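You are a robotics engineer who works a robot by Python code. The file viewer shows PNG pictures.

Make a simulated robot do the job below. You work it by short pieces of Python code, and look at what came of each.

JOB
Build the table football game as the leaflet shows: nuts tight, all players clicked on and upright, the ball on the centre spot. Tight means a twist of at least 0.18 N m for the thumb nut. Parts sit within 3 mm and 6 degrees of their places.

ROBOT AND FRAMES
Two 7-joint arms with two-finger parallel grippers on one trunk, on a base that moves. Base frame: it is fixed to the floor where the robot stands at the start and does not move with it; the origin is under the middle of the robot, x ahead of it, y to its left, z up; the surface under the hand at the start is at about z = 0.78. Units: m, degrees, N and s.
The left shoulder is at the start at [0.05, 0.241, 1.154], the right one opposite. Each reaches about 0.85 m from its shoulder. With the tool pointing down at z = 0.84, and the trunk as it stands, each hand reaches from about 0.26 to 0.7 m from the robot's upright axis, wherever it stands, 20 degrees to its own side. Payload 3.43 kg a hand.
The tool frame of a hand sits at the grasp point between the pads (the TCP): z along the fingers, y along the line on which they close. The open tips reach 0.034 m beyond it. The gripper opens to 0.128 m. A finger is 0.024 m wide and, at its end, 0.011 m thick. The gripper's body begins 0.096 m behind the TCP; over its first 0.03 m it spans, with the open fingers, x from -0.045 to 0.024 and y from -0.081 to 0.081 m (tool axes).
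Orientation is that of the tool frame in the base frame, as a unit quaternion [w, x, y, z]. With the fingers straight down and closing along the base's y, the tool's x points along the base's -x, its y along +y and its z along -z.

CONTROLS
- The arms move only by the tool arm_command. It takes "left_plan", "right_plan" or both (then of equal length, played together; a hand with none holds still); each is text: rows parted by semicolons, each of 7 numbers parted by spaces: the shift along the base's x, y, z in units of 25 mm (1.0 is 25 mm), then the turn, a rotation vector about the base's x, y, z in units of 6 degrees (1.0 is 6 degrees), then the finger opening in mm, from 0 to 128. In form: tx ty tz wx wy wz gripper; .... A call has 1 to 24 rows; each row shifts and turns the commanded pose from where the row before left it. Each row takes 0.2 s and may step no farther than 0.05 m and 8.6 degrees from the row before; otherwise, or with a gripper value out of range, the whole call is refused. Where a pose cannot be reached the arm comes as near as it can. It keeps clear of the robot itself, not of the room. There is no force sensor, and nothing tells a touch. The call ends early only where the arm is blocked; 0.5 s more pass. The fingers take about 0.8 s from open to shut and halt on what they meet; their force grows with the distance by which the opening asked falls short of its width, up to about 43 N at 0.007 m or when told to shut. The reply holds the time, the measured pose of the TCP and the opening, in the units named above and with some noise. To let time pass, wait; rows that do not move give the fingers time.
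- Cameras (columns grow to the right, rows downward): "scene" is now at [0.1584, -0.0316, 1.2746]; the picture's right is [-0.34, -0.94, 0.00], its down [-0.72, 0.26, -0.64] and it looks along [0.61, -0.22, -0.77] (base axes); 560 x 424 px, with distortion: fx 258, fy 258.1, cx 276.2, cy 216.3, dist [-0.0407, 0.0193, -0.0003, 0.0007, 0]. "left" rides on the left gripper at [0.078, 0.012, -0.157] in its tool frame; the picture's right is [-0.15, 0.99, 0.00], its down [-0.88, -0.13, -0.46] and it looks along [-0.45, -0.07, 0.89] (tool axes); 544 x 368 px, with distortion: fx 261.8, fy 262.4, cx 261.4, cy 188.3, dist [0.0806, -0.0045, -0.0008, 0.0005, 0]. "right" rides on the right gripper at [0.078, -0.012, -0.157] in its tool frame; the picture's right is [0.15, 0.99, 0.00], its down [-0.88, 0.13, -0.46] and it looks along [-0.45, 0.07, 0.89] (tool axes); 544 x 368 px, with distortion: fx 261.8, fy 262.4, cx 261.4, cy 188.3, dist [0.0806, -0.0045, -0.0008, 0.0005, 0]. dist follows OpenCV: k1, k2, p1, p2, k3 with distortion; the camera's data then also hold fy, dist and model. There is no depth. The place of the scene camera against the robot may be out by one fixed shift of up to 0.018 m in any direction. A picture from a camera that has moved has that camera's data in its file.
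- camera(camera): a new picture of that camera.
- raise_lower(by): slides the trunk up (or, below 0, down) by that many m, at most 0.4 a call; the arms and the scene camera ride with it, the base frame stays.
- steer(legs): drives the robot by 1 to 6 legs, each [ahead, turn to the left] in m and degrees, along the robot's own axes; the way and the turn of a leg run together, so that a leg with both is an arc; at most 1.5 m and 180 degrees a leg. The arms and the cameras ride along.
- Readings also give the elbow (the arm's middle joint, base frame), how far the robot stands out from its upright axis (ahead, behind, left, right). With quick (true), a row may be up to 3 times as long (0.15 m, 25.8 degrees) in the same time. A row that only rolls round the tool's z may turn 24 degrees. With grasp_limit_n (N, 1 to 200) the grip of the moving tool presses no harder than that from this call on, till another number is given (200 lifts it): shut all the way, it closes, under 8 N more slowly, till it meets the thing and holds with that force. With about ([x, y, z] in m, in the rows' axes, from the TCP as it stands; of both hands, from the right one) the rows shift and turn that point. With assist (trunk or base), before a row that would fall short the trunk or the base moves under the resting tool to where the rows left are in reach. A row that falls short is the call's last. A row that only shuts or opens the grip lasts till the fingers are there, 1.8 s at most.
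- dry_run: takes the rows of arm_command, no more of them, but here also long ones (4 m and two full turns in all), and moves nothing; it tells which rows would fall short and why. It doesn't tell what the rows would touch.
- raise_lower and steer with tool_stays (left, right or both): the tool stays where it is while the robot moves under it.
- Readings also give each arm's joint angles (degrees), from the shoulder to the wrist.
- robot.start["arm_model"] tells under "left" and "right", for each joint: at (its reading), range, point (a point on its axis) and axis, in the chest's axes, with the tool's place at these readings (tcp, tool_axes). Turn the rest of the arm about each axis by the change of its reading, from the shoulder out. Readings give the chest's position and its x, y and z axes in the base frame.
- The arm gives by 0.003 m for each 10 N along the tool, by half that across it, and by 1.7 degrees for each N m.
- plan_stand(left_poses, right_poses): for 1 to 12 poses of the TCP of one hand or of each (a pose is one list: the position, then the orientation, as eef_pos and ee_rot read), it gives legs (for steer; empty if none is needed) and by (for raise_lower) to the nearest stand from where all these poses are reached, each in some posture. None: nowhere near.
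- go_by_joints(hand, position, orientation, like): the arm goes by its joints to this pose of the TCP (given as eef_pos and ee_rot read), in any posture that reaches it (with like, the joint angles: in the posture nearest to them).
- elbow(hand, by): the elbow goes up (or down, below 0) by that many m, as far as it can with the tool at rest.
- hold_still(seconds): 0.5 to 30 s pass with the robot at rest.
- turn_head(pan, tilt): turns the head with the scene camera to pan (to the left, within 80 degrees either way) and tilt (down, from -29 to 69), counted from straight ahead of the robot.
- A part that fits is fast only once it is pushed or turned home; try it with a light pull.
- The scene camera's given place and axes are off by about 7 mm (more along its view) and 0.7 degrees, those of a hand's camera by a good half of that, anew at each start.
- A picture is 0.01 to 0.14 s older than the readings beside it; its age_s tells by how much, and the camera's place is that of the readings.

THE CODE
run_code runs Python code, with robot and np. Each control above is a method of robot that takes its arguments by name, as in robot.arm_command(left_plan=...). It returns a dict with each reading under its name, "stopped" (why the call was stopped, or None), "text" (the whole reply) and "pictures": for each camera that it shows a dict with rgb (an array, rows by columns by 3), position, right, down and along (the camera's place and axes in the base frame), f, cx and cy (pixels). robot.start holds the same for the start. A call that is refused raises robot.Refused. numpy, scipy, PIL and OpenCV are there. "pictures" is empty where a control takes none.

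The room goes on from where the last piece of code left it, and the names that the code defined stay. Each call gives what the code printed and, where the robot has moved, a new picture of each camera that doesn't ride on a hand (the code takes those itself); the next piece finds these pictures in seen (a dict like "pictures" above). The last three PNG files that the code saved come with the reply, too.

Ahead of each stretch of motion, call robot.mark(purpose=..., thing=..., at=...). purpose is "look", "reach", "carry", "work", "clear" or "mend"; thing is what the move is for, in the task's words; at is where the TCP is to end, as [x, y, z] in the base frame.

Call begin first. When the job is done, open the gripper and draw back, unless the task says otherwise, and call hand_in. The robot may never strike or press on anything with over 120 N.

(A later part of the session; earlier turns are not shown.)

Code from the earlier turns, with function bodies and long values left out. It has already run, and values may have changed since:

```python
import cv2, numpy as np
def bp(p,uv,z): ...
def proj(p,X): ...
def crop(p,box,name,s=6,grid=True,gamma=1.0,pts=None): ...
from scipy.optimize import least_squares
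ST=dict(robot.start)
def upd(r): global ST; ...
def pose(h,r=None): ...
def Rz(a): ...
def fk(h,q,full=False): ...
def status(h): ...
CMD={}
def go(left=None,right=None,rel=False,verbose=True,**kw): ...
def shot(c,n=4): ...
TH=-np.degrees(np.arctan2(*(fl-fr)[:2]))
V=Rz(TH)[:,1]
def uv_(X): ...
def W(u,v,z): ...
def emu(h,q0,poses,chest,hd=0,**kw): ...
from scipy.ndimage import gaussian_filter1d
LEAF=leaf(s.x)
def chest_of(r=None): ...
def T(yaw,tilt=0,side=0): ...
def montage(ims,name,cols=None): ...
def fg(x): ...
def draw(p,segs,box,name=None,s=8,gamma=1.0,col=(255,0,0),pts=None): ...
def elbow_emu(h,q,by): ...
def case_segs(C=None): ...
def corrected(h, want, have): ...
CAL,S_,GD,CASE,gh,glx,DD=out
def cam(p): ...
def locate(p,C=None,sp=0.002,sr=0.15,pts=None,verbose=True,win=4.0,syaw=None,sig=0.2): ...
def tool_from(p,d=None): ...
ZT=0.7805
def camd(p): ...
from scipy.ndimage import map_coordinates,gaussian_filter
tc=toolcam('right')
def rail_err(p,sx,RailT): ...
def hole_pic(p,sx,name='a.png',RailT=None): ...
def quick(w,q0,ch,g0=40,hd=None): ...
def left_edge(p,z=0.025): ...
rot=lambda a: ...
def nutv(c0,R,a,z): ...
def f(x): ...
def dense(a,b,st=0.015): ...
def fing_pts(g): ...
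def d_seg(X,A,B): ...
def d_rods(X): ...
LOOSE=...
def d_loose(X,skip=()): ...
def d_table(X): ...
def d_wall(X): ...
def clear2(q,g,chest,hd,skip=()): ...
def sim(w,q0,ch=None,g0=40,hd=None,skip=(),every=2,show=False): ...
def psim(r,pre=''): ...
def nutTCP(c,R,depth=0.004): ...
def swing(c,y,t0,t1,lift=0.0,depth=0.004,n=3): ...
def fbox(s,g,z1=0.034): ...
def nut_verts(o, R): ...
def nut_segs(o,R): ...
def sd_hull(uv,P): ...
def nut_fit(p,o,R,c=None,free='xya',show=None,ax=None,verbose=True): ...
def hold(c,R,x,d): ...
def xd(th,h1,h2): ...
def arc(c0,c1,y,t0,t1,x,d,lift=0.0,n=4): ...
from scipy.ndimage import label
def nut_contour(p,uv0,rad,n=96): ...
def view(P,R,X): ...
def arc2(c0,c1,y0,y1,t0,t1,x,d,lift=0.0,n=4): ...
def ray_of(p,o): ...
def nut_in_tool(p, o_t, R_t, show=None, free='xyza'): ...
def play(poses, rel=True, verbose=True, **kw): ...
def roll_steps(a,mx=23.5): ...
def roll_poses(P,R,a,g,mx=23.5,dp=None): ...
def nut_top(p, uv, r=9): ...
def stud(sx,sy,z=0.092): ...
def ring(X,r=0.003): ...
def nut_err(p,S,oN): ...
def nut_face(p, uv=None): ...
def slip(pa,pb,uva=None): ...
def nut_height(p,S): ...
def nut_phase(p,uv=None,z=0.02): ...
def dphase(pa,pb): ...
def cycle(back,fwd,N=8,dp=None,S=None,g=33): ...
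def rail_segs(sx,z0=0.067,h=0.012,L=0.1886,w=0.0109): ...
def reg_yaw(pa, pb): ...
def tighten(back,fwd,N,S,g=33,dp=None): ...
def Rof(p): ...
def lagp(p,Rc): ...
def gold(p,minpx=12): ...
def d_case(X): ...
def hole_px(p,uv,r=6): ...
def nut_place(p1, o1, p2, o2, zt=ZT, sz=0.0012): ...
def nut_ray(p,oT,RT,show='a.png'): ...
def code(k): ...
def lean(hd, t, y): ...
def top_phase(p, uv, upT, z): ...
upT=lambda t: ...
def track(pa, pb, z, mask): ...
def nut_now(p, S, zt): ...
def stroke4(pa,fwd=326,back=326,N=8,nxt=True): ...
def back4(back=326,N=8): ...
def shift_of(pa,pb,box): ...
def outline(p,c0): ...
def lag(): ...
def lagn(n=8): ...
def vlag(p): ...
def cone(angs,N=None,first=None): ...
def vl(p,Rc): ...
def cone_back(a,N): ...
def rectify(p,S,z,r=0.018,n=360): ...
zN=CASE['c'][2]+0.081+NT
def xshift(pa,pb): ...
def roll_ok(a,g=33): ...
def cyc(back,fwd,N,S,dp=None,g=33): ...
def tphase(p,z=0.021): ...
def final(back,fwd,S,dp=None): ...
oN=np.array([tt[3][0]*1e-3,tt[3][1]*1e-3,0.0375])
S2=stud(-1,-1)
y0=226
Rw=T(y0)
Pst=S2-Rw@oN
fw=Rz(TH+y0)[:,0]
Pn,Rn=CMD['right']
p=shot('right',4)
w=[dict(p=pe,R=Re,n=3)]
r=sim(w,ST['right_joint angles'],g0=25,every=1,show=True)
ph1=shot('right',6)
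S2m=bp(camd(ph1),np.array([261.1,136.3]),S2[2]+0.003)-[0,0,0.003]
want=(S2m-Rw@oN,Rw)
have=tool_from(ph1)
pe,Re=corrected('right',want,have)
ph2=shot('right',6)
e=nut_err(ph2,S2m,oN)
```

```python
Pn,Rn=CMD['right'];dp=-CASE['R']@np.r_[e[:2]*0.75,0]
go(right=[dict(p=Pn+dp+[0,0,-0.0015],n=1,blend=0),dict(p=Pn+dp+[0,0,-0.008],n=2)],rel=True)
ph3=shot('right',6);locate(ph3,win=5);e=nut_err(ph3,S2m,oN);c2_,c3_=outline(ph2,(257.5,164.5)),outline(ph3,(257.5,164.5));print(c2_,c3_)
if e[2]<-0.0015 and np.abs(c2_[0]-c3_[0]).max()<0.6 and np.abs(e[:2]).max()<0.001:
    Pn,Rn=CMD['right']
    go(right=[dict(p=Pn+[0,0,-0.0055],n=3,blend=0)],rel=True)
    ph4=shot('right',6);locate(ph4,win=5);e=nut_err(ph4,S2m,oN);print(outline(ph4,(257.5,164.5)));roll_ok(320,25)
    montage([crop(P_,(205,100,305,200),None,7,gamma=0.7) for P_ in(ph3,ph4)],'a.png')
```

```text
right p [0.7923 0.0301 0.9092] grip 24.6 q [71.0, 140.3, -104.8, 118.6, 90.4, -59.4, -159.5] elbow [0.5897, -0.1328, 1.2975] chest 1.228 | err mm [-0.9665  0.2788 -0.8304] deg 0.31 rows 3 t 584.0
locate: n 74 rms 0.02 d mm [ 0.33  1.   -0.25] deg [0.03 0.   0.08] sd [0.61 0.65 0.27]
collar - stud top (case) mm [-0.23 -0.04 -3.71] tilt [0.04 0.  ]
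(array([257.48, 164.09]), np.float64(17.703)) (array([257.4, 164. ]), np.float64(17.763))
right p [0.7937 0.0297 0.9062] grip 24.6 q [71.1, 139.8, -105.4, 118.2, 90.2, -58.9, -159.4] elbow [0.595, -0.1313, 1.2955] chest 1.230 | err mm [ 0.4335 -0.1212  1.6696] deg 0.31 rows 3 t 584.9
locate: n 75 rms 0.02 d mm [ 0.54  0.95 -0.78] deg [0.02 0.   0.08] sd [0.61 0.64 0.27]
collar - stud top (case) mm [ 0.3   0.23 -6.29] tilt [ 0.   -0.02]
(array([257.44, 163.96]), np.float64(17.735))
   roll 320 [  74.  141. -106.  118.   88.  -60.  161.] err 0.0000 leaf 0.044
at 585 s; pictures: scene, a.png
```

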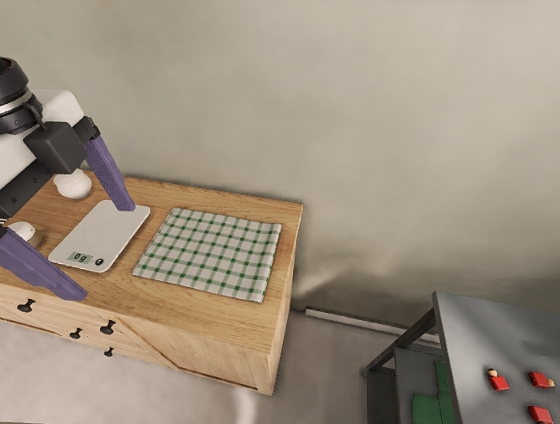

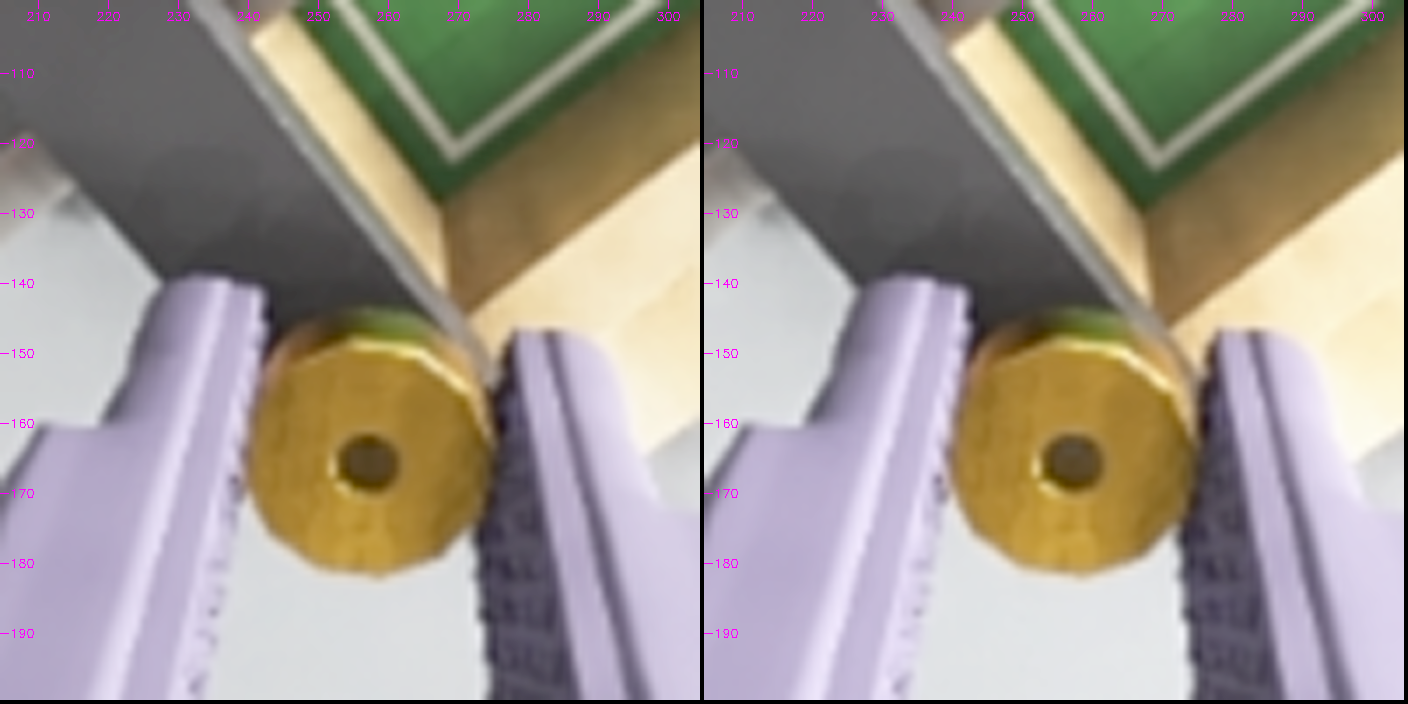

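```python
robot.mark(purpose='look',thing='leaflet and case',at=[float(v) for v in CMD['right'][0]])
r=upd(robot.turn_head(pan=-80,tilt=42));print(r['stopped'],ST['t'])
ps_=shot('scene',4);c=cam(ps_)
P_,R_=pose('right');circ=lambda z,r:ring(np.r_[P_[:2],z],r)
draw(c,[(LEAF[0],LEAF[3]),(LEAF[3],LEAF[2]),(LEAF[0],LEAF[1])]+circ(1.045,0.108)+case_segs(),(0,0,560,424),'a.png',2.4);print(uv_(c['position']),[uv_(x) for x in LEAF])
```

```text
None 586.9
[0.2373 0.3566 1.3571] [array([0.497 , 0.1819, 0.783 ]), array([ 0.5748, -0.229 ,  0.783 ]), array([ 0.7181, -0.2019,  1.0452]), array([0.6403, 0.209 , 1.0452])]
at 587 s; pictures: scene, a.png
```

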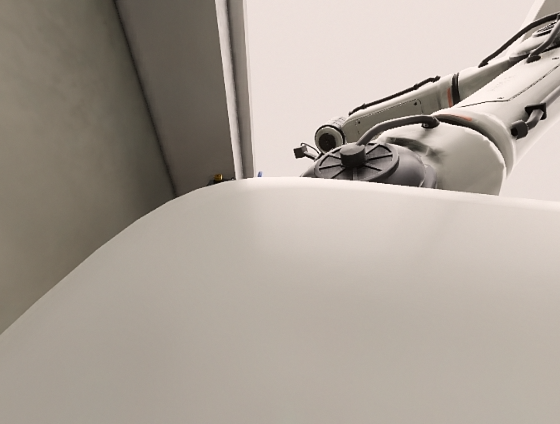

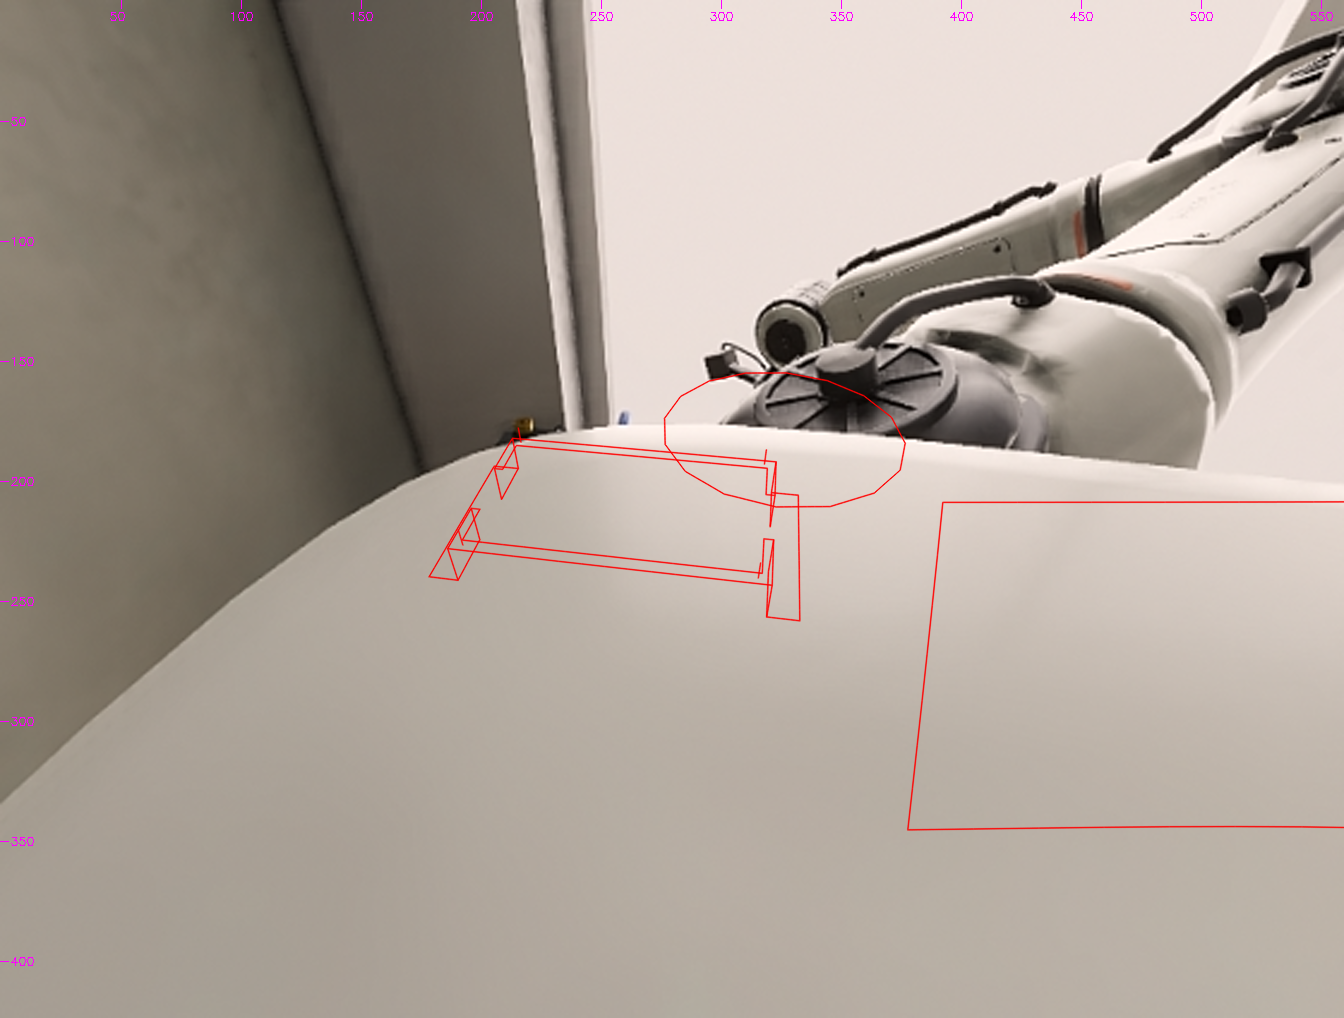

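```python
robot.mark(purpose='work',thing='thumb nut',at=[float(v) for v in CMD['right'][0]])
Pn,Rn=CMD['right'];r=play(roll_poses(Pn,Rn,322,0))
ph5=shot('right',6);locate(ph5,win=6);e=nut_err(ph5,S2m,oN);print(nut_top(ph5,(257,166)),tphase(ph4),tphase(ph5))
log2=[]
if not r['stopped'] and e[2]<-0.0065:
    dp=np.array([0,0,-0.0005])
    for i in range(2):
        log2.append(cyc(325,325,10,S2m,dp));dp=None
        if log2[-1][2]==99: break
    montage([crop(l[k],(225,130,295,200),None,5,gamma=0.8) for k in(0,1) for l in [(ph4,ph5)]+log2],'a.png',len(log2)+1)
```

```text
right p [0.794  0.0299 0.9055] grip 24.6 q [75.2, 140.9, -105.7, 118.4, 88.3, -62.7, 163.0] elbow [0.5897, -0.1368, 1.281] chest 1.226 | err mm [0.7 0.1 1. ] deg 0.43 rows 15 t 590.5
locate: n 90 rms 0.05 d mm [-0.83  0.55 -0.3 ] deg [ 0.17 -0.28  0.2 ] sd [0.45 0.49 0.39]
collar - stud top (case) mm [-0.32  0.04 -7.79] tilt [ 0.34 -0.01]
[257.3458 165.692 ] (5.0, 0.069) (0.5, 0.041)
   roll -325 [  72.  141. -105.  119.   89.  -60. -162.] err 0.0000 leaf 0.044
   roll 325 [  75.  141. -107.  118.   88.  -61.  163.] err 0.0000 leaf 0.044
t 599.7 q1 71..75 q7 -162..163 grip 25.4 25.3 slip 0.6 (-4.4, 0.05) (-3.8, 0.08)
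    tip-stud [(77, array([-0.2,  0.1, -5.3])), (90, array([-0.5, -0.4, -6.4]))] gap [3.5, 2.5]
   roll -325 [  71.  140. -106.  118.   89.  -58. -162.] err 0.0000 leaf 0.044
   roll 325 [  77.  141. -107.  118.   87.  -62.  163.] err 0.0000 leaf 0.044
t 608.6 q1 72..75 q7 -162..164 grip 25.4 25.4 slip -0.7 (-9.0, 0.044) (-9.7, 0.086)
    tip-stud [(78, array([-0.3, -0. , -3.8])), (89, array([-0.5, -0.4, -5.5]))] gap [2.7, 1.6]
at 609 s; pictures: scene, a.png
```

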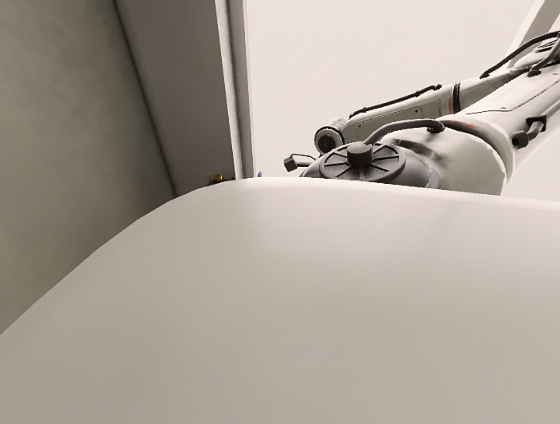

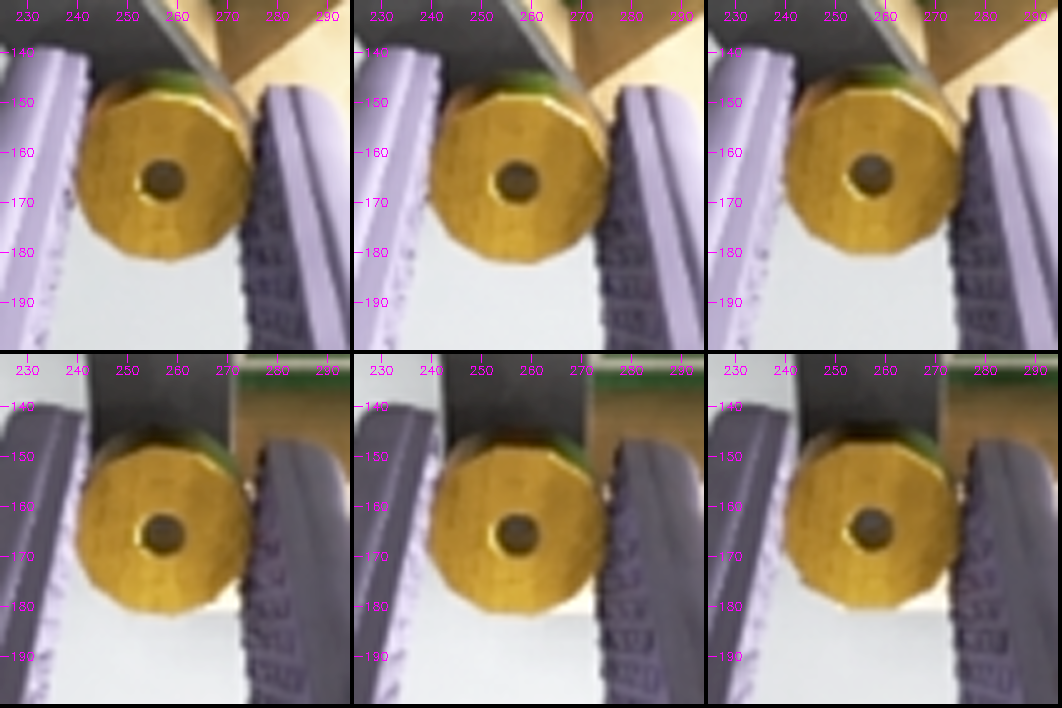

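```python
dp=np.array([0,0,-0.0016])+CASE['R']@[0.0002,0.0001,0]
for i in range(2):
    log2.append(cyc(325,325,12,S2m,dp));dp=None
    if abs(log2[-1][2])>4: break
montage([crop(l[k],(225,130,295,200),None,5,gamma=0.8) for k in(0,1) for l in log2],'a.png',len(log2))
```

```text
roll -325 [  72.  140. -106.  119.   89.  -59. -162.] err 0.0000 leaf 0.044
   roll 325 [  76.  141. -107.  119.   87.  -62.  163.] err 0.0000 leaf 0.044
t 617.4 q1 71..75 q7 -162..164 grip 25.3 25.3 slip 0.1 (-14.4, 0.092) (-14.3, 0.093)
    tip-stud [(77, array([ 0.1,  0.4, -6.8])), (89, array([-0.4,  0. , -7.6]))] gap [1.8, 0.6]
   roll -325 [  71.  140. -106.  118.   89.  -58. -162.] err 0.0000 leaf 0.044
   roll 325 [  75.  140. -107.  118.   88.  -61.  163.] err 0.0000 leaf 0.044
t 626.0 q1 71..76 q7 -162..162 grip 25.3 25.1 slip -7.3 (10.1, 0.088) (2.8, 0.067)
    tip-stud [(77, array([-0.1,  0.3, -6.6])), (89, array([-0.5,  0.1, -7.6]))] gap [0.7, 0.3]
at 626 s; pictures: scene, a.png
```

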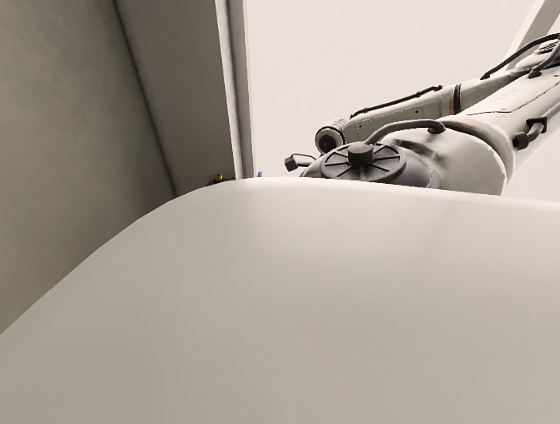

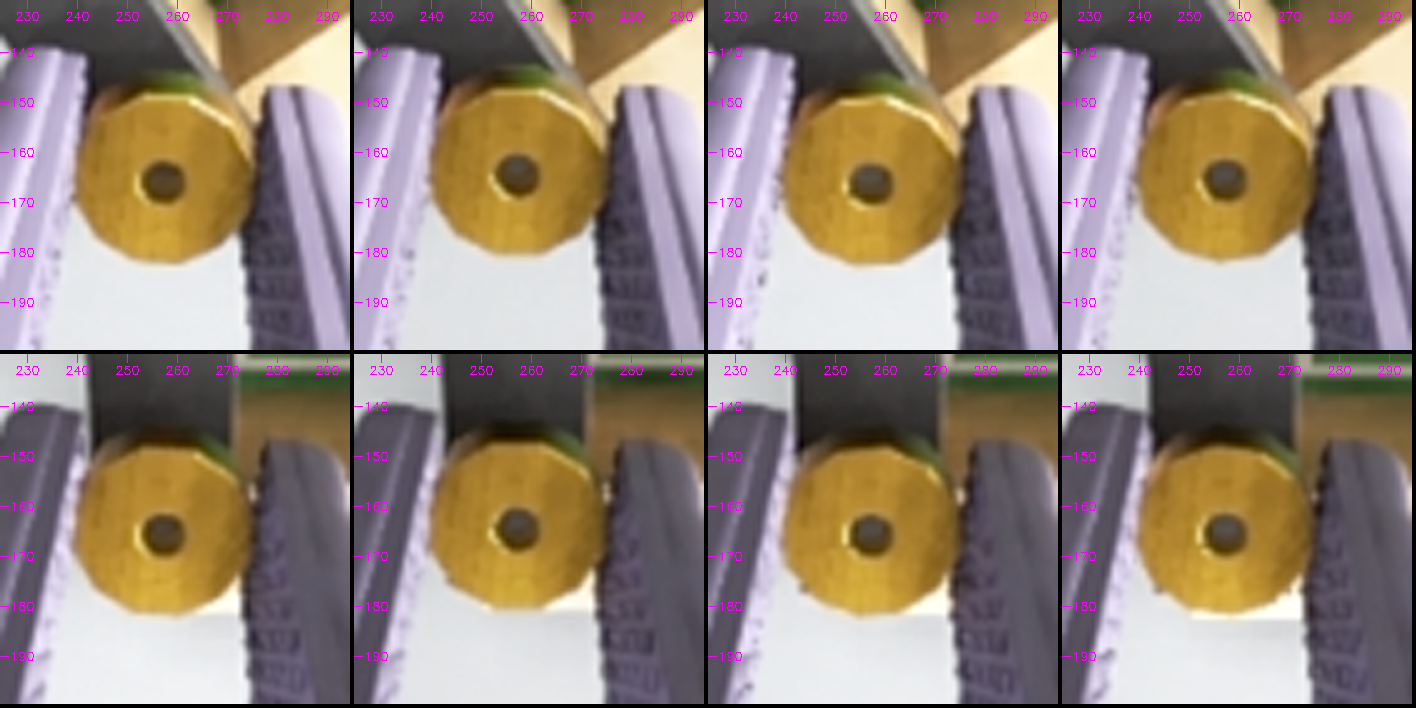

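```python
fa,fb=final(62,50,S2m)
```

```text
t 628.1 q7 101.4 grip 0.0245 n 123 vision lag [ 0.21 -0.27 -0.25] [-0.17, -0.2]
    {'ph': 24.9, 'amp': 0.06, 'r': 12.61, 'gap': 1.4, 'off': array([ 0.4, -0.6]), 'px': array([257.5, 164.5])}
t 629.6 q7 150.3 grip 0.0243 n 93 vision lag [ 0.06 -0.39 -0.97] [-0.72, -0.66]
    {'ph': 6.8, 'amp': 0.09, 'r': 12.57, 'gap': -0.1, 'off': array([-0.3, -0. ]), 'px': array([257.7, 163.8])} [ 0.05 -0.34  0.31]
at 630 s; pictures: scene, a.png
```

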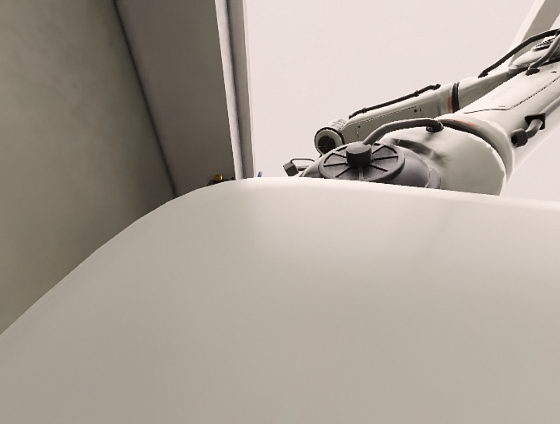

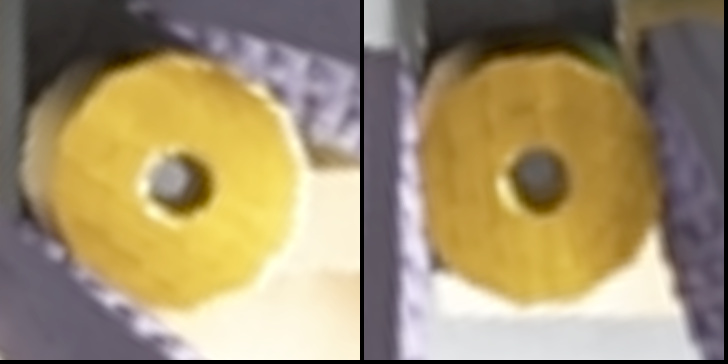

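```python
Pn,Rn=CMD['right'];play([(Pn,Rn@Rz(t),0) for t in(5,10)],verbose=False);fc=shot('right',5);vlag(fc);print(nut_now(fc,S2m,zN))
Pn,Rn=CMD['right']
robot.mark(purpose='clear',thing='thumb nut',at=[float(v) for v in Pn+[0,0,0.05]])
play([(Pn,Rn,38)],verbose=False);fd=shot('right',5);print('spring',reg_yaw(fc,fd),lagp(fd,Rn));locate(fd,win=5)
draw(camd(fd),case_segs(),(0,0,544,368),'r.png',2.4)
print(LOOSE)
```

```text
t 630.3 q7 160.3 grip 0.0243 n 92 vision lag [ 0.07 -0.38 -0.97] [-0.74, -0.63]
{'ph': 14.7, 'amp': 0.1, 'r': 12.58, 'gap': 0.1, 'off': array([-0.3, -0.1]), 'px': array([257.7, 163.8])}
spring (0.858, array([1.25, 1.2 ]), 87) [-0.07, 0.09]
locate: n 91 rms 0.05 d mm [-0.62  0.28 -0.66] deg [ 0.13 -0.17  0.21] sd [0.42 0.45 0.38]
{'yellow': array([0.6128, 0.1842, 0.7925]), 'blue1': array([0.6617, 0.182 , 0.7925]), 'blue2': array([0.7161, 0.2177, 0.7925]), 'red1': array([0.7247, 0.309 , 0.7925]), 'red2': array([0.7713, 0.35  , 0.7925]), 'red3': array([0.6942, 0.3677, 0.7925]), 'green': array([ 0.6592, -0.0086,  0.7925]), 'blue3': array([ 0.3183, -0.4396,  0.7925]), 'ball': array([ 0.2259, -0.6111,  0.7925])}
at 631 s; pictures: scene, r.png
```

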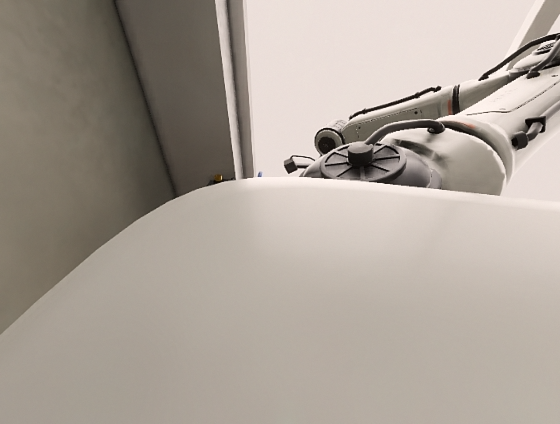

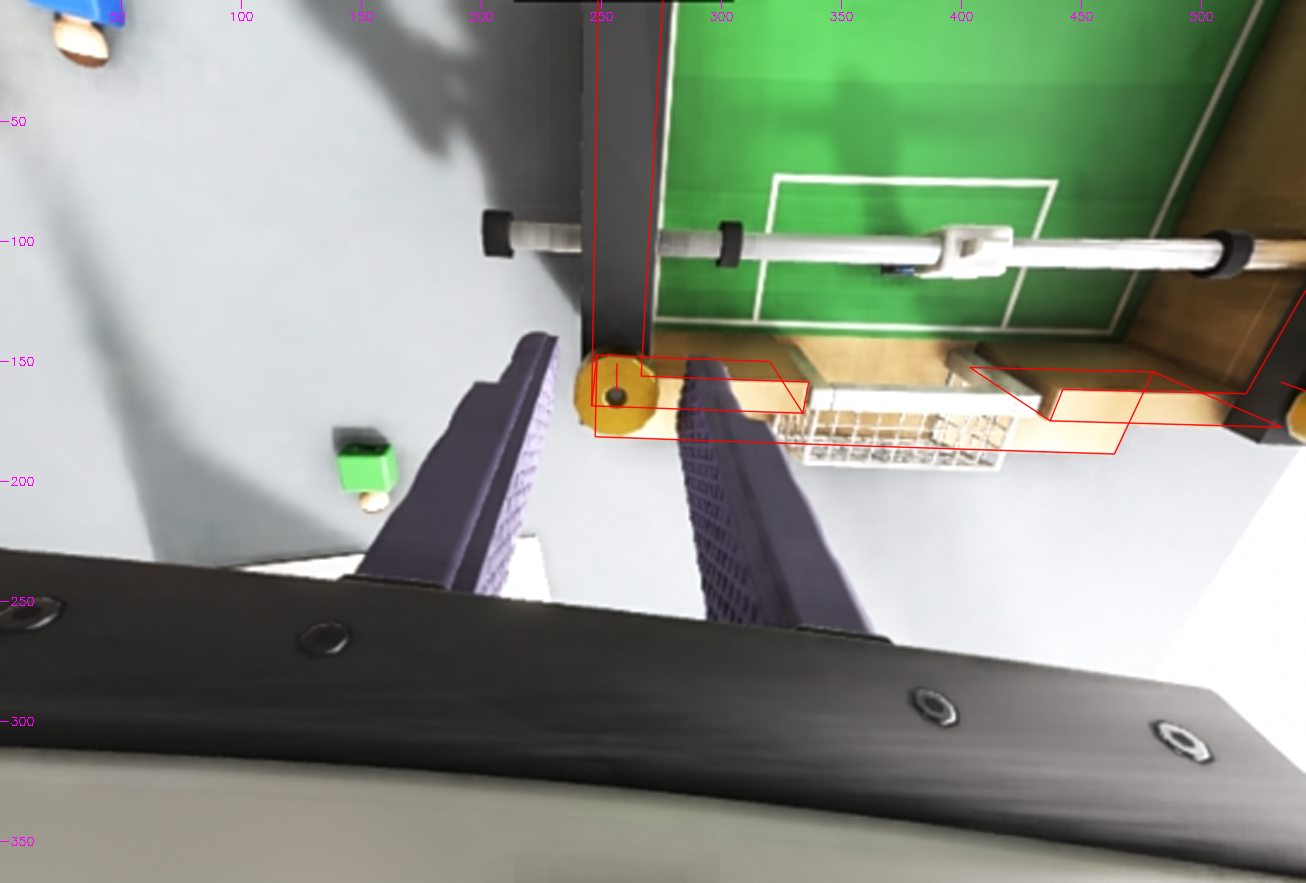

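```python
PICS={k:v for k,v in globals().items() if isinstance(v,dict) and 'rgb' in v and 'position' in v and v.get('cam')=='right' and k not in('tc',)}
print(len(PICS))
def seen_in(X,maxd=0.35,margin=20):
    o=[]
    for k,p in PICS.items():
        c=camd(p);uv=proj(c,np.array([X]))[0];dist=np.linalg.norm(X-c['position'])
        if dist<maxd and margin<uv[0]<544-margin and margin<uv[1]<225+uv[0]*0.11-margin*0.5 and not(200-(uv[1]-140)*0.6<uv[0]<320+(uv[1]-140)*0.6 and uv[1]>125): o.append((round(float(dist),3),k,uv.round(0),p['r'].get('t')))
    return sorted(o,key=lambda x:x[0])
for nm in LOOSE: print(nm,[(d_,k) for d_,k,uv,t in seen_in(LOOSE[nm],0.42)][:14])
ims=[]
for nm in('red1','red2','red3'):
    s=seen_in(LOOSE[nm])
    for d_,k,uv,t in [s[0],s[len(s)//2],s[-1]]:
        r_=int(0.036*262/d_*1.15);ims.append(cv2.resize(crop(PICS[k],(uv[0]-r_,uv[1]-r_,uv[0]+r_,uv[1]+r_),None,4,grid=False,gamma=0.75),(400,400)));cv2.putText(ims[-1],nm+' '+k,(5,15),0,.5,(255,0,255),1)
montage(ims,'a.png',3)
```

```text
158
yellow [(0.216, 'R4'), (0.263, 'cR3'), (0.265, 'cR5'), (0.272, 'R3'), (0.274, 'R5'), (0.274, 'R6'), (0.336, 'pq6'), (0.336, 'pq7'), (0.344, 'cR2'), (0.349, 'pq5'), (0.351, 'pq3'), (0.351, 'pq4'), (0.354, 'R2'), (0.357, 'pq2')]
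blue1 [(0.233, 'R4'), (0.275, 'cR3'), (0.285, 'R3'), (0.291, 'cR5'), (0.3, 'R5'), (0.3, 'R6'), (0.311, 'pq6'), (0.311, 'pq7'), (0.324, 'pq5'), (0.327, 'pq3'), (0.327, 'pq4'), (0.333, 'pq2'), (0.337, 'pq1'), (0.346, 'ph4')]
blue2 [(0.175, 'R15'), (0.309, 'pq7'), (0.31, 'pq6'), (0.323, 'pq5'), (0.325, 'pq4'), (0.326, 'pq3'), (0.332, 'pq2'), (0.334, 'ph4'), (0.335, 'ph3'), (0.336, 'pq1'), (0.343, 'ph2'), (0.349, 'ph1'), (0.362, 'p'), (0.377, 'ta')]
red1 [(0.225, 'pn9'), (0.226, 'pn8'), (0.236, 'pf4'), (0.238, 'pf2'), (0.238, 'pf5'), (0.239, 'R15'), (0.239, 'pm1'), (0.24, 'pn6'), (0.24, 'pn7'), (0.241, 'pf2n'), (0.241, 'pf3o'), (0.242, 'pf3'), (0.242, 'pf2b'), (0.244, 'pm3')]
red2 [(0.204, 'pf2'), (0.207, 'pf3'), (0.207, 'pf2n'), (0.207, 'pf3o'), (0.208, 'pf2b'), (0.211, 'pn6'), (0.211, 'pm3'), (0.212, 'pn7'), (0.212, 'pf1'), (0.214, 'pf8'), (0.214, 'pf9'), (0.215, 'pm2'), (0.22, 'pn5'), (0.24, 'pm1')]
red3 [(0.177, 'pn9'), (0.178, 'pn8'), (0.188, 'pf4'), (0.189, 'pf5'), (0.206, 'pf7'), (0.218, 'pn6'), (0.218, 'pf2'), (0.218, 'pf9'), (0.219, 'pn7'), (0.219, 'pf8'), (0.219, 'pf6b'), (0.22, 'pf3o'), (0.221, 'pf3'), (0.221, 'pf2n')]
green [(0.242, 'cR5'), (0.254, 'R5'), (0.255, 'R6'), (0.277, 'R16'), (0.277, 'R17'), (0.29, 'fa'), (0.314, 'fb'), (0.319, 'fc'), (0.32, 'cR2'), (0.32, 'fd'), (0.324, 'ph5'), (0.332, 'R2')]
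blue3 []
ball []
at 631 s; pictures: a.png
```

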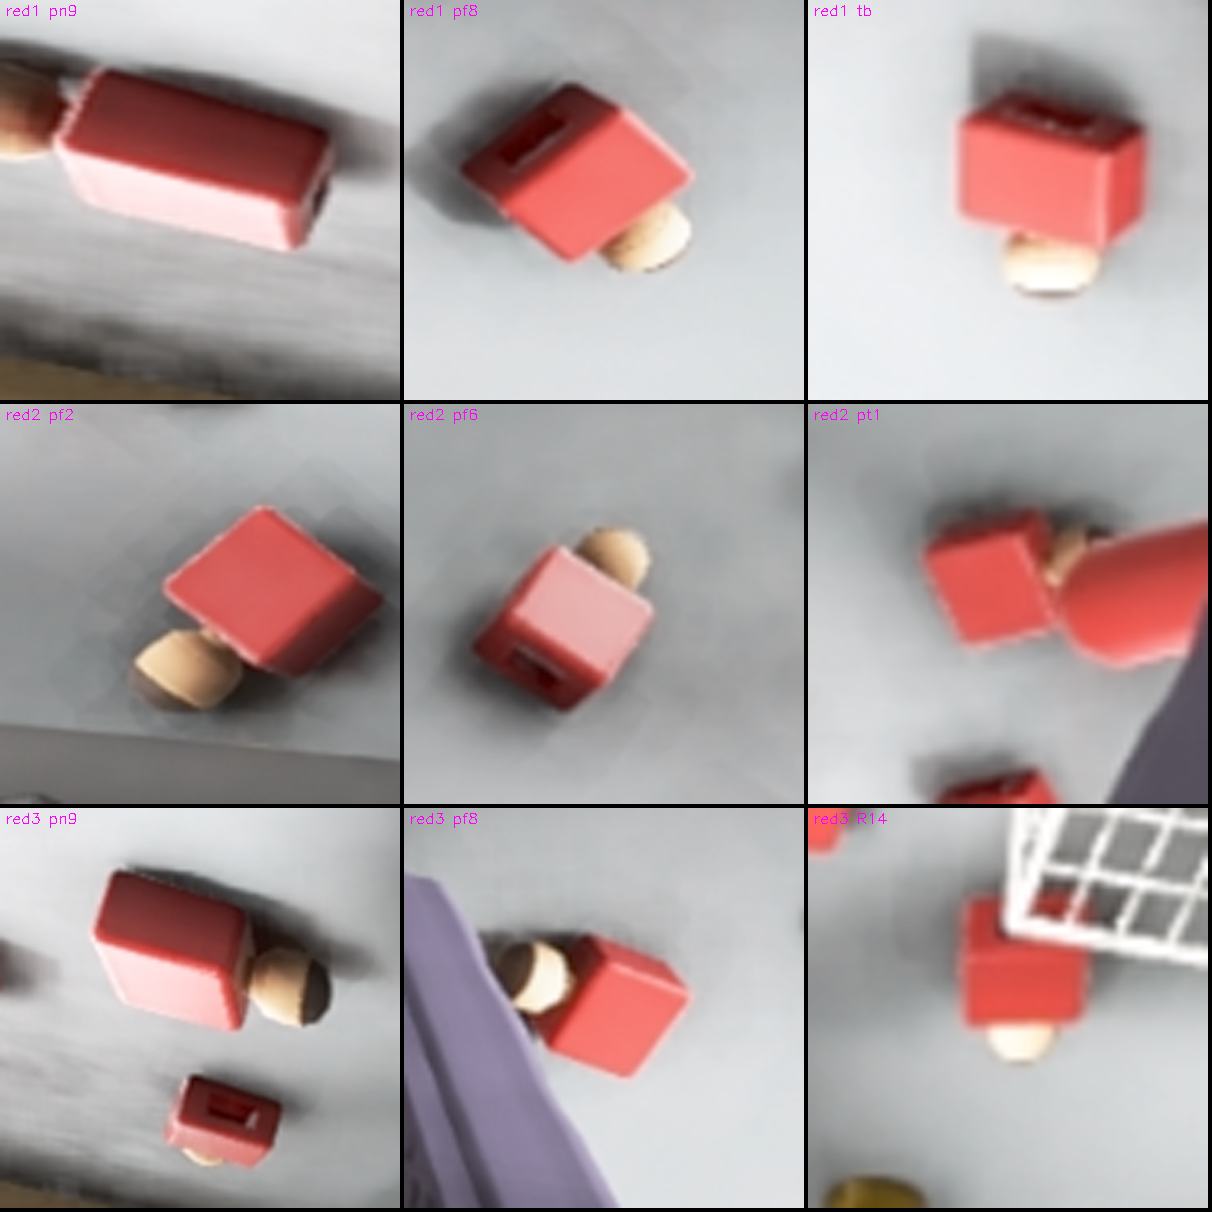

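```python
CH={'red':np.array([1,-.5,-.5]),'blue':np.array([-.6,-.4,1]),'green':np.array([-.5,1,-.5]),'yellow':np.array([.5,.5,-1])}
def colour_of(nm): return ''.join(c for c in nm if c.isalpha())
PD=dict(W=0.025,D=0.017,H=0.026,hr=0.008,hz=0.0095,bev=0.0012)
# player frame: x across the shoulders, y through the chest, z from socket to head; origin in the middle of the torso
def box_pts(dim,bev=None):
    bev=dim['bev'] if bev is None else bev;h=np.array([dim['W'],dim['D'],dim['H']])/2;o=[]
    for s in np.array(np.meshgrid([-1,1],[-1,1],[-1,1])).reshape(3,-1).T:
        for k in range(3): v=h-bev;v[k]=h[k];o.append(s*v)
    return np.array(o)
def pl_segs(o,R,dim=PD,sock=True):
    h=np.array([dim['W'],dim['D'],dim['H']])/2;s=[]
    for k in range(3):
        for a in(-1,1):
            for b in(-1,1):
                A=np.zeros(3);A[(k+1)%3]=a;A[(k+2)%3]=b;B=A.copy();A[k]=-1;B[k]=1;s.append((o+R@(A*h),o+R@(B*h)))
    return s
def head_of(o,R,dim=PD): return o+R[:,2]*(dim['H']/2+dim['hz'])
def head_ring(c,o,R,dim=PD):
    X=head_of(o,R,dim);d_=X-c['position'];d_/=np.linalg.norm(d_);a=np.cross(d_,[0.3,0.2,1.]);a/=np.linalg.norm(a);b=np.cross(d_,a);P_=[X+dim['hr']*(np.cos(t)*a+np.sin(t)*b) for t in np.linspace(0,2*np.pi,21)];return list(zip(P_[:-1],P_[1:]))
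from scipy.spatial import ConvexHull
def finger_mask(p):
    if 'fm' not in p:
        g=p['r']['right_grip_width'];m=np.zeros((368,544),np.uint8)
        for s in(-1,1):
            X=np.array([[x,s*(g/2+y),z] for z,xs,ys in((0.0345,.0125,.0115),(0.012,.0135,.017),(-0.096,.022,.036)) for x in(-xs,xs) for y in(0,ys)]);uv=proj(tc,X);cv2.fillConvexPoly(m,np.round(uv[ConvexHull(uv).vertices]).astype(np.int32),1)
        cv2.fillConvexPoly(m,np.array([[0,226],[544,287],[544,368],[0,368]]),1);p['fm']=m
    return p['fm']
def torso_obs(p,c,o,R,col,win=3.0,dim=PD,fingers=True):
    uv=proj(c,box_pts(dim)@R.T+o);H=uv[ConvexHull(uv).vertices];cen=H.mean(0);hc=proj(c,head_of(o,R,dim)[None])[0];hd_=head_of(o,R,dim)-c['position']
    hr=262*dim['hr']/(hd_@c['along'])*(1+0.5*(np.linalg.norm(hc-[261,188])/262)**2)+2.0
    if 'ch_'+col not in p: p['ch_'+col]=gaussian_filter(p['rgb'].astype(float)@CH[col],0.5)
    g=p['ch_'+col];fm=finger_mask(p);t=np.arange(-win-1.5,win+1.51,0.1);out=[]
    for A,B in zip(H,np.roll(H,-1,0)):
        L=np.linalg.norm(B-A)
        if L<5: continue
        e=(B-A)/L;n=np.array([e[1],-e[0]]);n=n*np.sign(n@(A-cen))
        for s in np.arange(1.5,L-1.4,1.5):
            q=A+e*s
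            if np.linalg.norm(q-hc)<hr or not(4<q[0]<540 and 4<q[1]<364): continue
            if fingers and any(fm[int(round((q+n*k)[1])),int(round((q+n*k)[0]))] for k in(0,1.5,3)): continue
            v=map_coordinates(g,[q[1]+n[1]*t,q[0]+n[0]*t],order=1);dv=-np.gradient(gaussian_filter1d(v,4));k=np.argmax(dv*(np.abs(t)<=win)*np.exp(0.08*t))
            if dv[k]<0.6 or v[min(k+25,len(v)-1)]>0.5*v[max(k-20,0)]: continue
            w_=np.clip(dv-0.5*dv[k],0,None)*(np.abs(t-t[k])<1.5);out.append(q+n*(w_@t/w_.sum()))
    return np.array(out).reshape(-1,2)
def lying(x,y,hd,z=None,dim=PD):
    a=Rz(TH+hd)[:,0];R=np.array([np.cross([0,0,1.],a),[0,0,1.],a]).T
    return W(x,y,ZT+dim['D']/2 if z is None else z),R
INIT={'red1':(0.546,0.568,-90),'red2':(0.573,0.624,0),'red3':(0.495,0.61,90),'yellow':(0.492,0.409,-90),'blue1':(0.538,0.426,-90),'blue2':(0.574,0.481,-90),'green':(0.61,0.25,-90)}
def show_pl(p,o,R,s=None,c=None,lab='',dim=PD):
    c=dict(c or camd(p));c['rgb']=p['rgb'];uv=proj(c,(o+R[:,2]*0.006)[None])[0];r_=int(262*0.034/((o-c['position'])@c['along']))
    im=cv2.resize(draw(c,pl_segs(o,R,dim)+head_ring(c,o,R,dim),(uv[0]-r_,uv[1]-r_,uv[0]+r_,uv[1]+r_),None,6,gamma=0.75,col=(0,255,255)),(380,380),interpolation=cv2.INTER_AREA);cv2.putText(im,lab,(5,370),0,.5,(255,0,255),1);return im
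ims=[]
for nm,k in(('red1','pf8'),('red1','pf2b'),('red2','pf2b'),('red2','pf6b'),('red3','pf2b'),('red3','pf8'),('yellow','ph1'),('blue1','ph1'),('blue2','pq6'),('green','fd'),('yellow','R4'),('green','R5')):
    ims.append(show_pl(PICS[k],*lying(*INIT[nm]),lab=nm+' '+k))
montage(ims,'a.png',4)
```

```text
at 631 s; pictures: a.png
```

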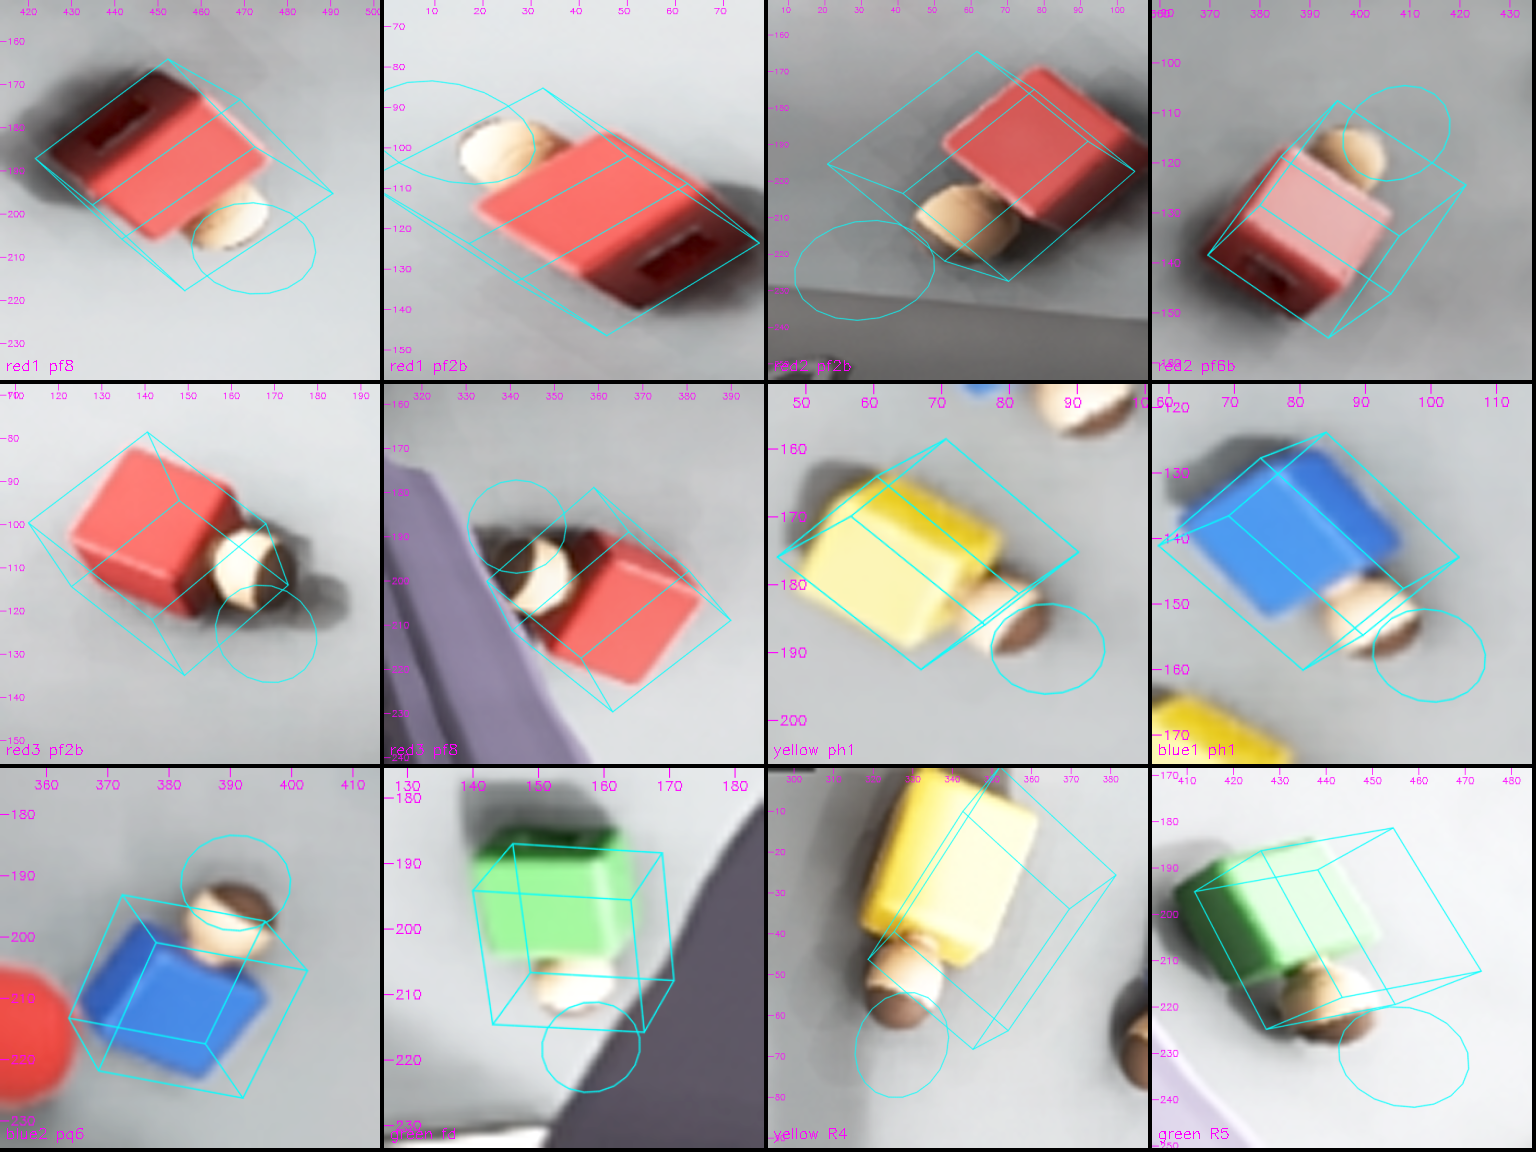

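```python
from scipy.optimize import minimize
def col_mask(p,col):
    im=p['rgb'].astype(float);R_,G_,B_=im[...,0],im[...,1],im[...,2];s=im.sum(2)+30
    if col=='red': return ((R_-G_)/s>0.055)&((G_-B_)<0.25*(R_-G_)+2)
    if col=='blue': return (B_-R_)/s>0.10
    if col=='green': return (G_-np.maximum(R_,B_))/s>0.04
    return ((G_-B_)/s>0.04)&((R_-G_)<0.45*(G_-B_))
def coarse(ps,nm,x0,dim=PD):
    col=colour_of(nm);Ms=[]
    for p in ps:
        c=camd(p);uv=proj(c,lying(*x0)[0][None])[0];L,k=label(col_mask(p,col));yy,xx=np.nonzero(L);j=np.argmin((xx-uv[0])**2+(yy-uv[1])**2);Ms.append((c,L==L[yy[j],xx[j]]))
    def f(x):
        o,R=lying(x0[0]+x[0]*1e-3,x0[1]+x[1]*1e-3,x0[2]+x[2]*3,dim=dim);t=0
        for c,M in Ms:
            uv=proj(c,box_pts(dim)@R.T+o);m=np.zeros(M.shape,np.uint8);cv2.fillConvexPoly(m,np.round(uv[ConvexHull(uv).vertices]*16).astype(np.int32),1,8,4);t+=(m&M).sum()/(m|M).sum()
        return -t/len(Ms)
    s=min((minimize(f,[0,0,a],method='Nelder-Mead',options=dict(initial_simplex=np.r_[[[0,0,a]],np.eye(3)*3+[0,0,a]],xatol=.2,fatol=1e-3)) for a in(-6,0,6)),key=lambda s:s.fun)
    return (x0[0]+s.x[0]*1e-3,x0[1]+s.x[1]*1e-3,x0[2]+s.x[2]*3),-s.fun
PD.update(W=0.022,D=0.015,H=0.022,hr=0.0072,hz=0.008,bev=0.001)
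VIEWS={'red1':['pf8','pf2b','pf4','pf7','tb'],'red2':['pf2b','pf6b','pf8','pf4'],'red3':['pf2b','pf4','pf7','pf6b'],'yellow':['ph1','pq6','R5'],'blue1':['ph1','pq6','R5'],'blue2':['pq6','R15','pq1'],'green':['fd','R5','R16']}
EST={}
for nm,ks in VIEWS.items():
    ks[:]=[k for k in ks if k in [s[1] for s in seen_in(LOOSE[nm],0.42)]]
    EST[nm],iou=coarse([PICS[k] for k in ks],nm,INIT[nm]);print(nm,ks,np.round(EST[nm],4),round(iou,2))
def hull_sd(uv,P): return sd_hull(uv,P)
def shifted(c,s): c=dict(c);c['position']=c['position']+s;return c
names=list(VIEWS);keys=sorted({k for v in VIEWS.values() for k in v});xx=np.zeros(3+4*len(names)+3*len(keys))
def unpack(x):
    dim=dict(PD);dim['W']+=x[0];dim['D']+=x[1];dim['H']+=x[2];po={n:lying(EST[n][0]+x[3+4*i],EST[n][1]+x[4+4*i],EST[n][2]+x[5+4*i]*1e3,ZT+dim['D']/2+x[6+4*i]) for i,n in enumerate(names)}
    cs={k:shifted(CAMS[k],x[3+4*len(names)+3*j:][:3]) for j,k in enumerate(keys)};return dim,po,cs
CAMS={k:{a:b for a,b in camd(PICS[k]).items() if a!='rgb'} for k in keys}
for it in range(3):
    dim,po,cs=unpack(xx);OB=[(n,k,torso_obs(PICS[k],cs[k],*po[n],colour_of(n),3.5 if it==0 else 2,dim)) for n in names for k in VIEWS[n]]
    def f(x):
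        dim,po,cs=unpack(x);B=box_pts(dim);r=[sd_hull(proj(cs[k],B@po[n][1].T+po[n][0]),P)/0.3 for n,k,P in OB if len(P)]
        return np.concatenate(r+[x[6:3+4*len(names):4]/0.0003,x[3+4*len(names):]/0.0008])
    s=least_squares(f,xx,x_scale=1e-3,loss='soft_l1',diff_step=None,max_nfev=12);xx=s.x
    print(it,[len(o[2]) for o in OB],'rms %.2f'%(np.sqrt(np.mean(s.fun**2))*.3),{k:round(v*1e3,2) for k,v in unpack(xx)[0].items()})
dim,po,cs=unpack(xx)
for n in names: print(n,uv_(po[n][0]).round(4),'head %.1f'%np.degrees(np.arctan2(*uv_(po[n][1][:,2])[[1,0]])))
montage([show_pl(PICS[k],*po[n],c=cs[k],lab=n+' '+k,dim=dim) for n in names for k in VIEWS[n][:2]][:12],'a.png',4)
```

```text
red1 ['pf8', 'pf2b', 'pf4', 'pf7', 'tb'] [  0.5445   0.5724 -88.1893] 0.72
red2 ['pf2b', 'pf6b', 'pf8', 'pf4'] [ 0.5661  0.628  -1.6709] 0.83
red3 ['pf2b', 'pf4', 'pf7', 'pf6b'] [  0.4924   0.6062 103.076 ] 0.76
yellow ['ph1', 'pq6', 'R5'] [  0.4855   0.4116 -76.392 ] 0.69
blue1 ['ph1', 'pq6', 'R5'] [  0.5368   0.4301 -98.2206] 0.78
blue2 ['pq6', 'R15', 'pq1'] [   0.5743    0.4842 -107.7547] 0.7
green ['fd', 'R5', 'R16'] [  0.6032   0.2556 -75.942 ] 0.7
0 [62, 75, 44, 66, 39, 75, 49, 56, 42, 65, 69, 37, 31, 43, 58, 38, 47, 51, 40, 29, 18, 37, 0, 37, 24] rms 0.55 {'W': np.float64(21.28), 'D': np.float64(13.58), 'H': np.float64(19.42), 'hr': 7.2, 'hz': 8.0, 'bev': 1.0}
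1 [56, 66, 61, 59, 38, 73, 44, 72, 39, 57, 72, 33, 29, 37, 53, 38, 39, 46, 36, 27, 19, 32, 0, 36, 20] rms 0.48 {'W': np.float64(21.27), 'D': np.float64(13.56), 'H': np.float64(19.23), 'hr': 7.2, 'hz': 8.0, 'bev': 1.0}
2 [56, 66, 60, 59, 37, 73, 43, 72, 39, 56, 71, 33, 29, 37, 51, 38, 39, 46, 36, 28, 17, 31, 0, 36, 19] rms 0.49 {'W': np.float64(21.27), 'D': np.float64(13.56), 'H': np.float64(19.24), 'hr': 7.2, 'hz': 8.0, 'bev': 1.0}
red1 [0.5458 0.5713 0.787 ] head -88.4
red2 [0.5679 0.6278 0.7874] head 1.0
red3 [0.4944 0.6054 0.7869] head 107.4
yellow [0.484  0.4109 0.7875] head -73.5
blue1 [0.5357 0.4294 0.787 ] head -97.7
blue2 [0.5741 0.4832 0.7872] head -103.4
green [0.6044 0.2559 0.7874] head -85.8
at 631 s; pictures: a.png
```

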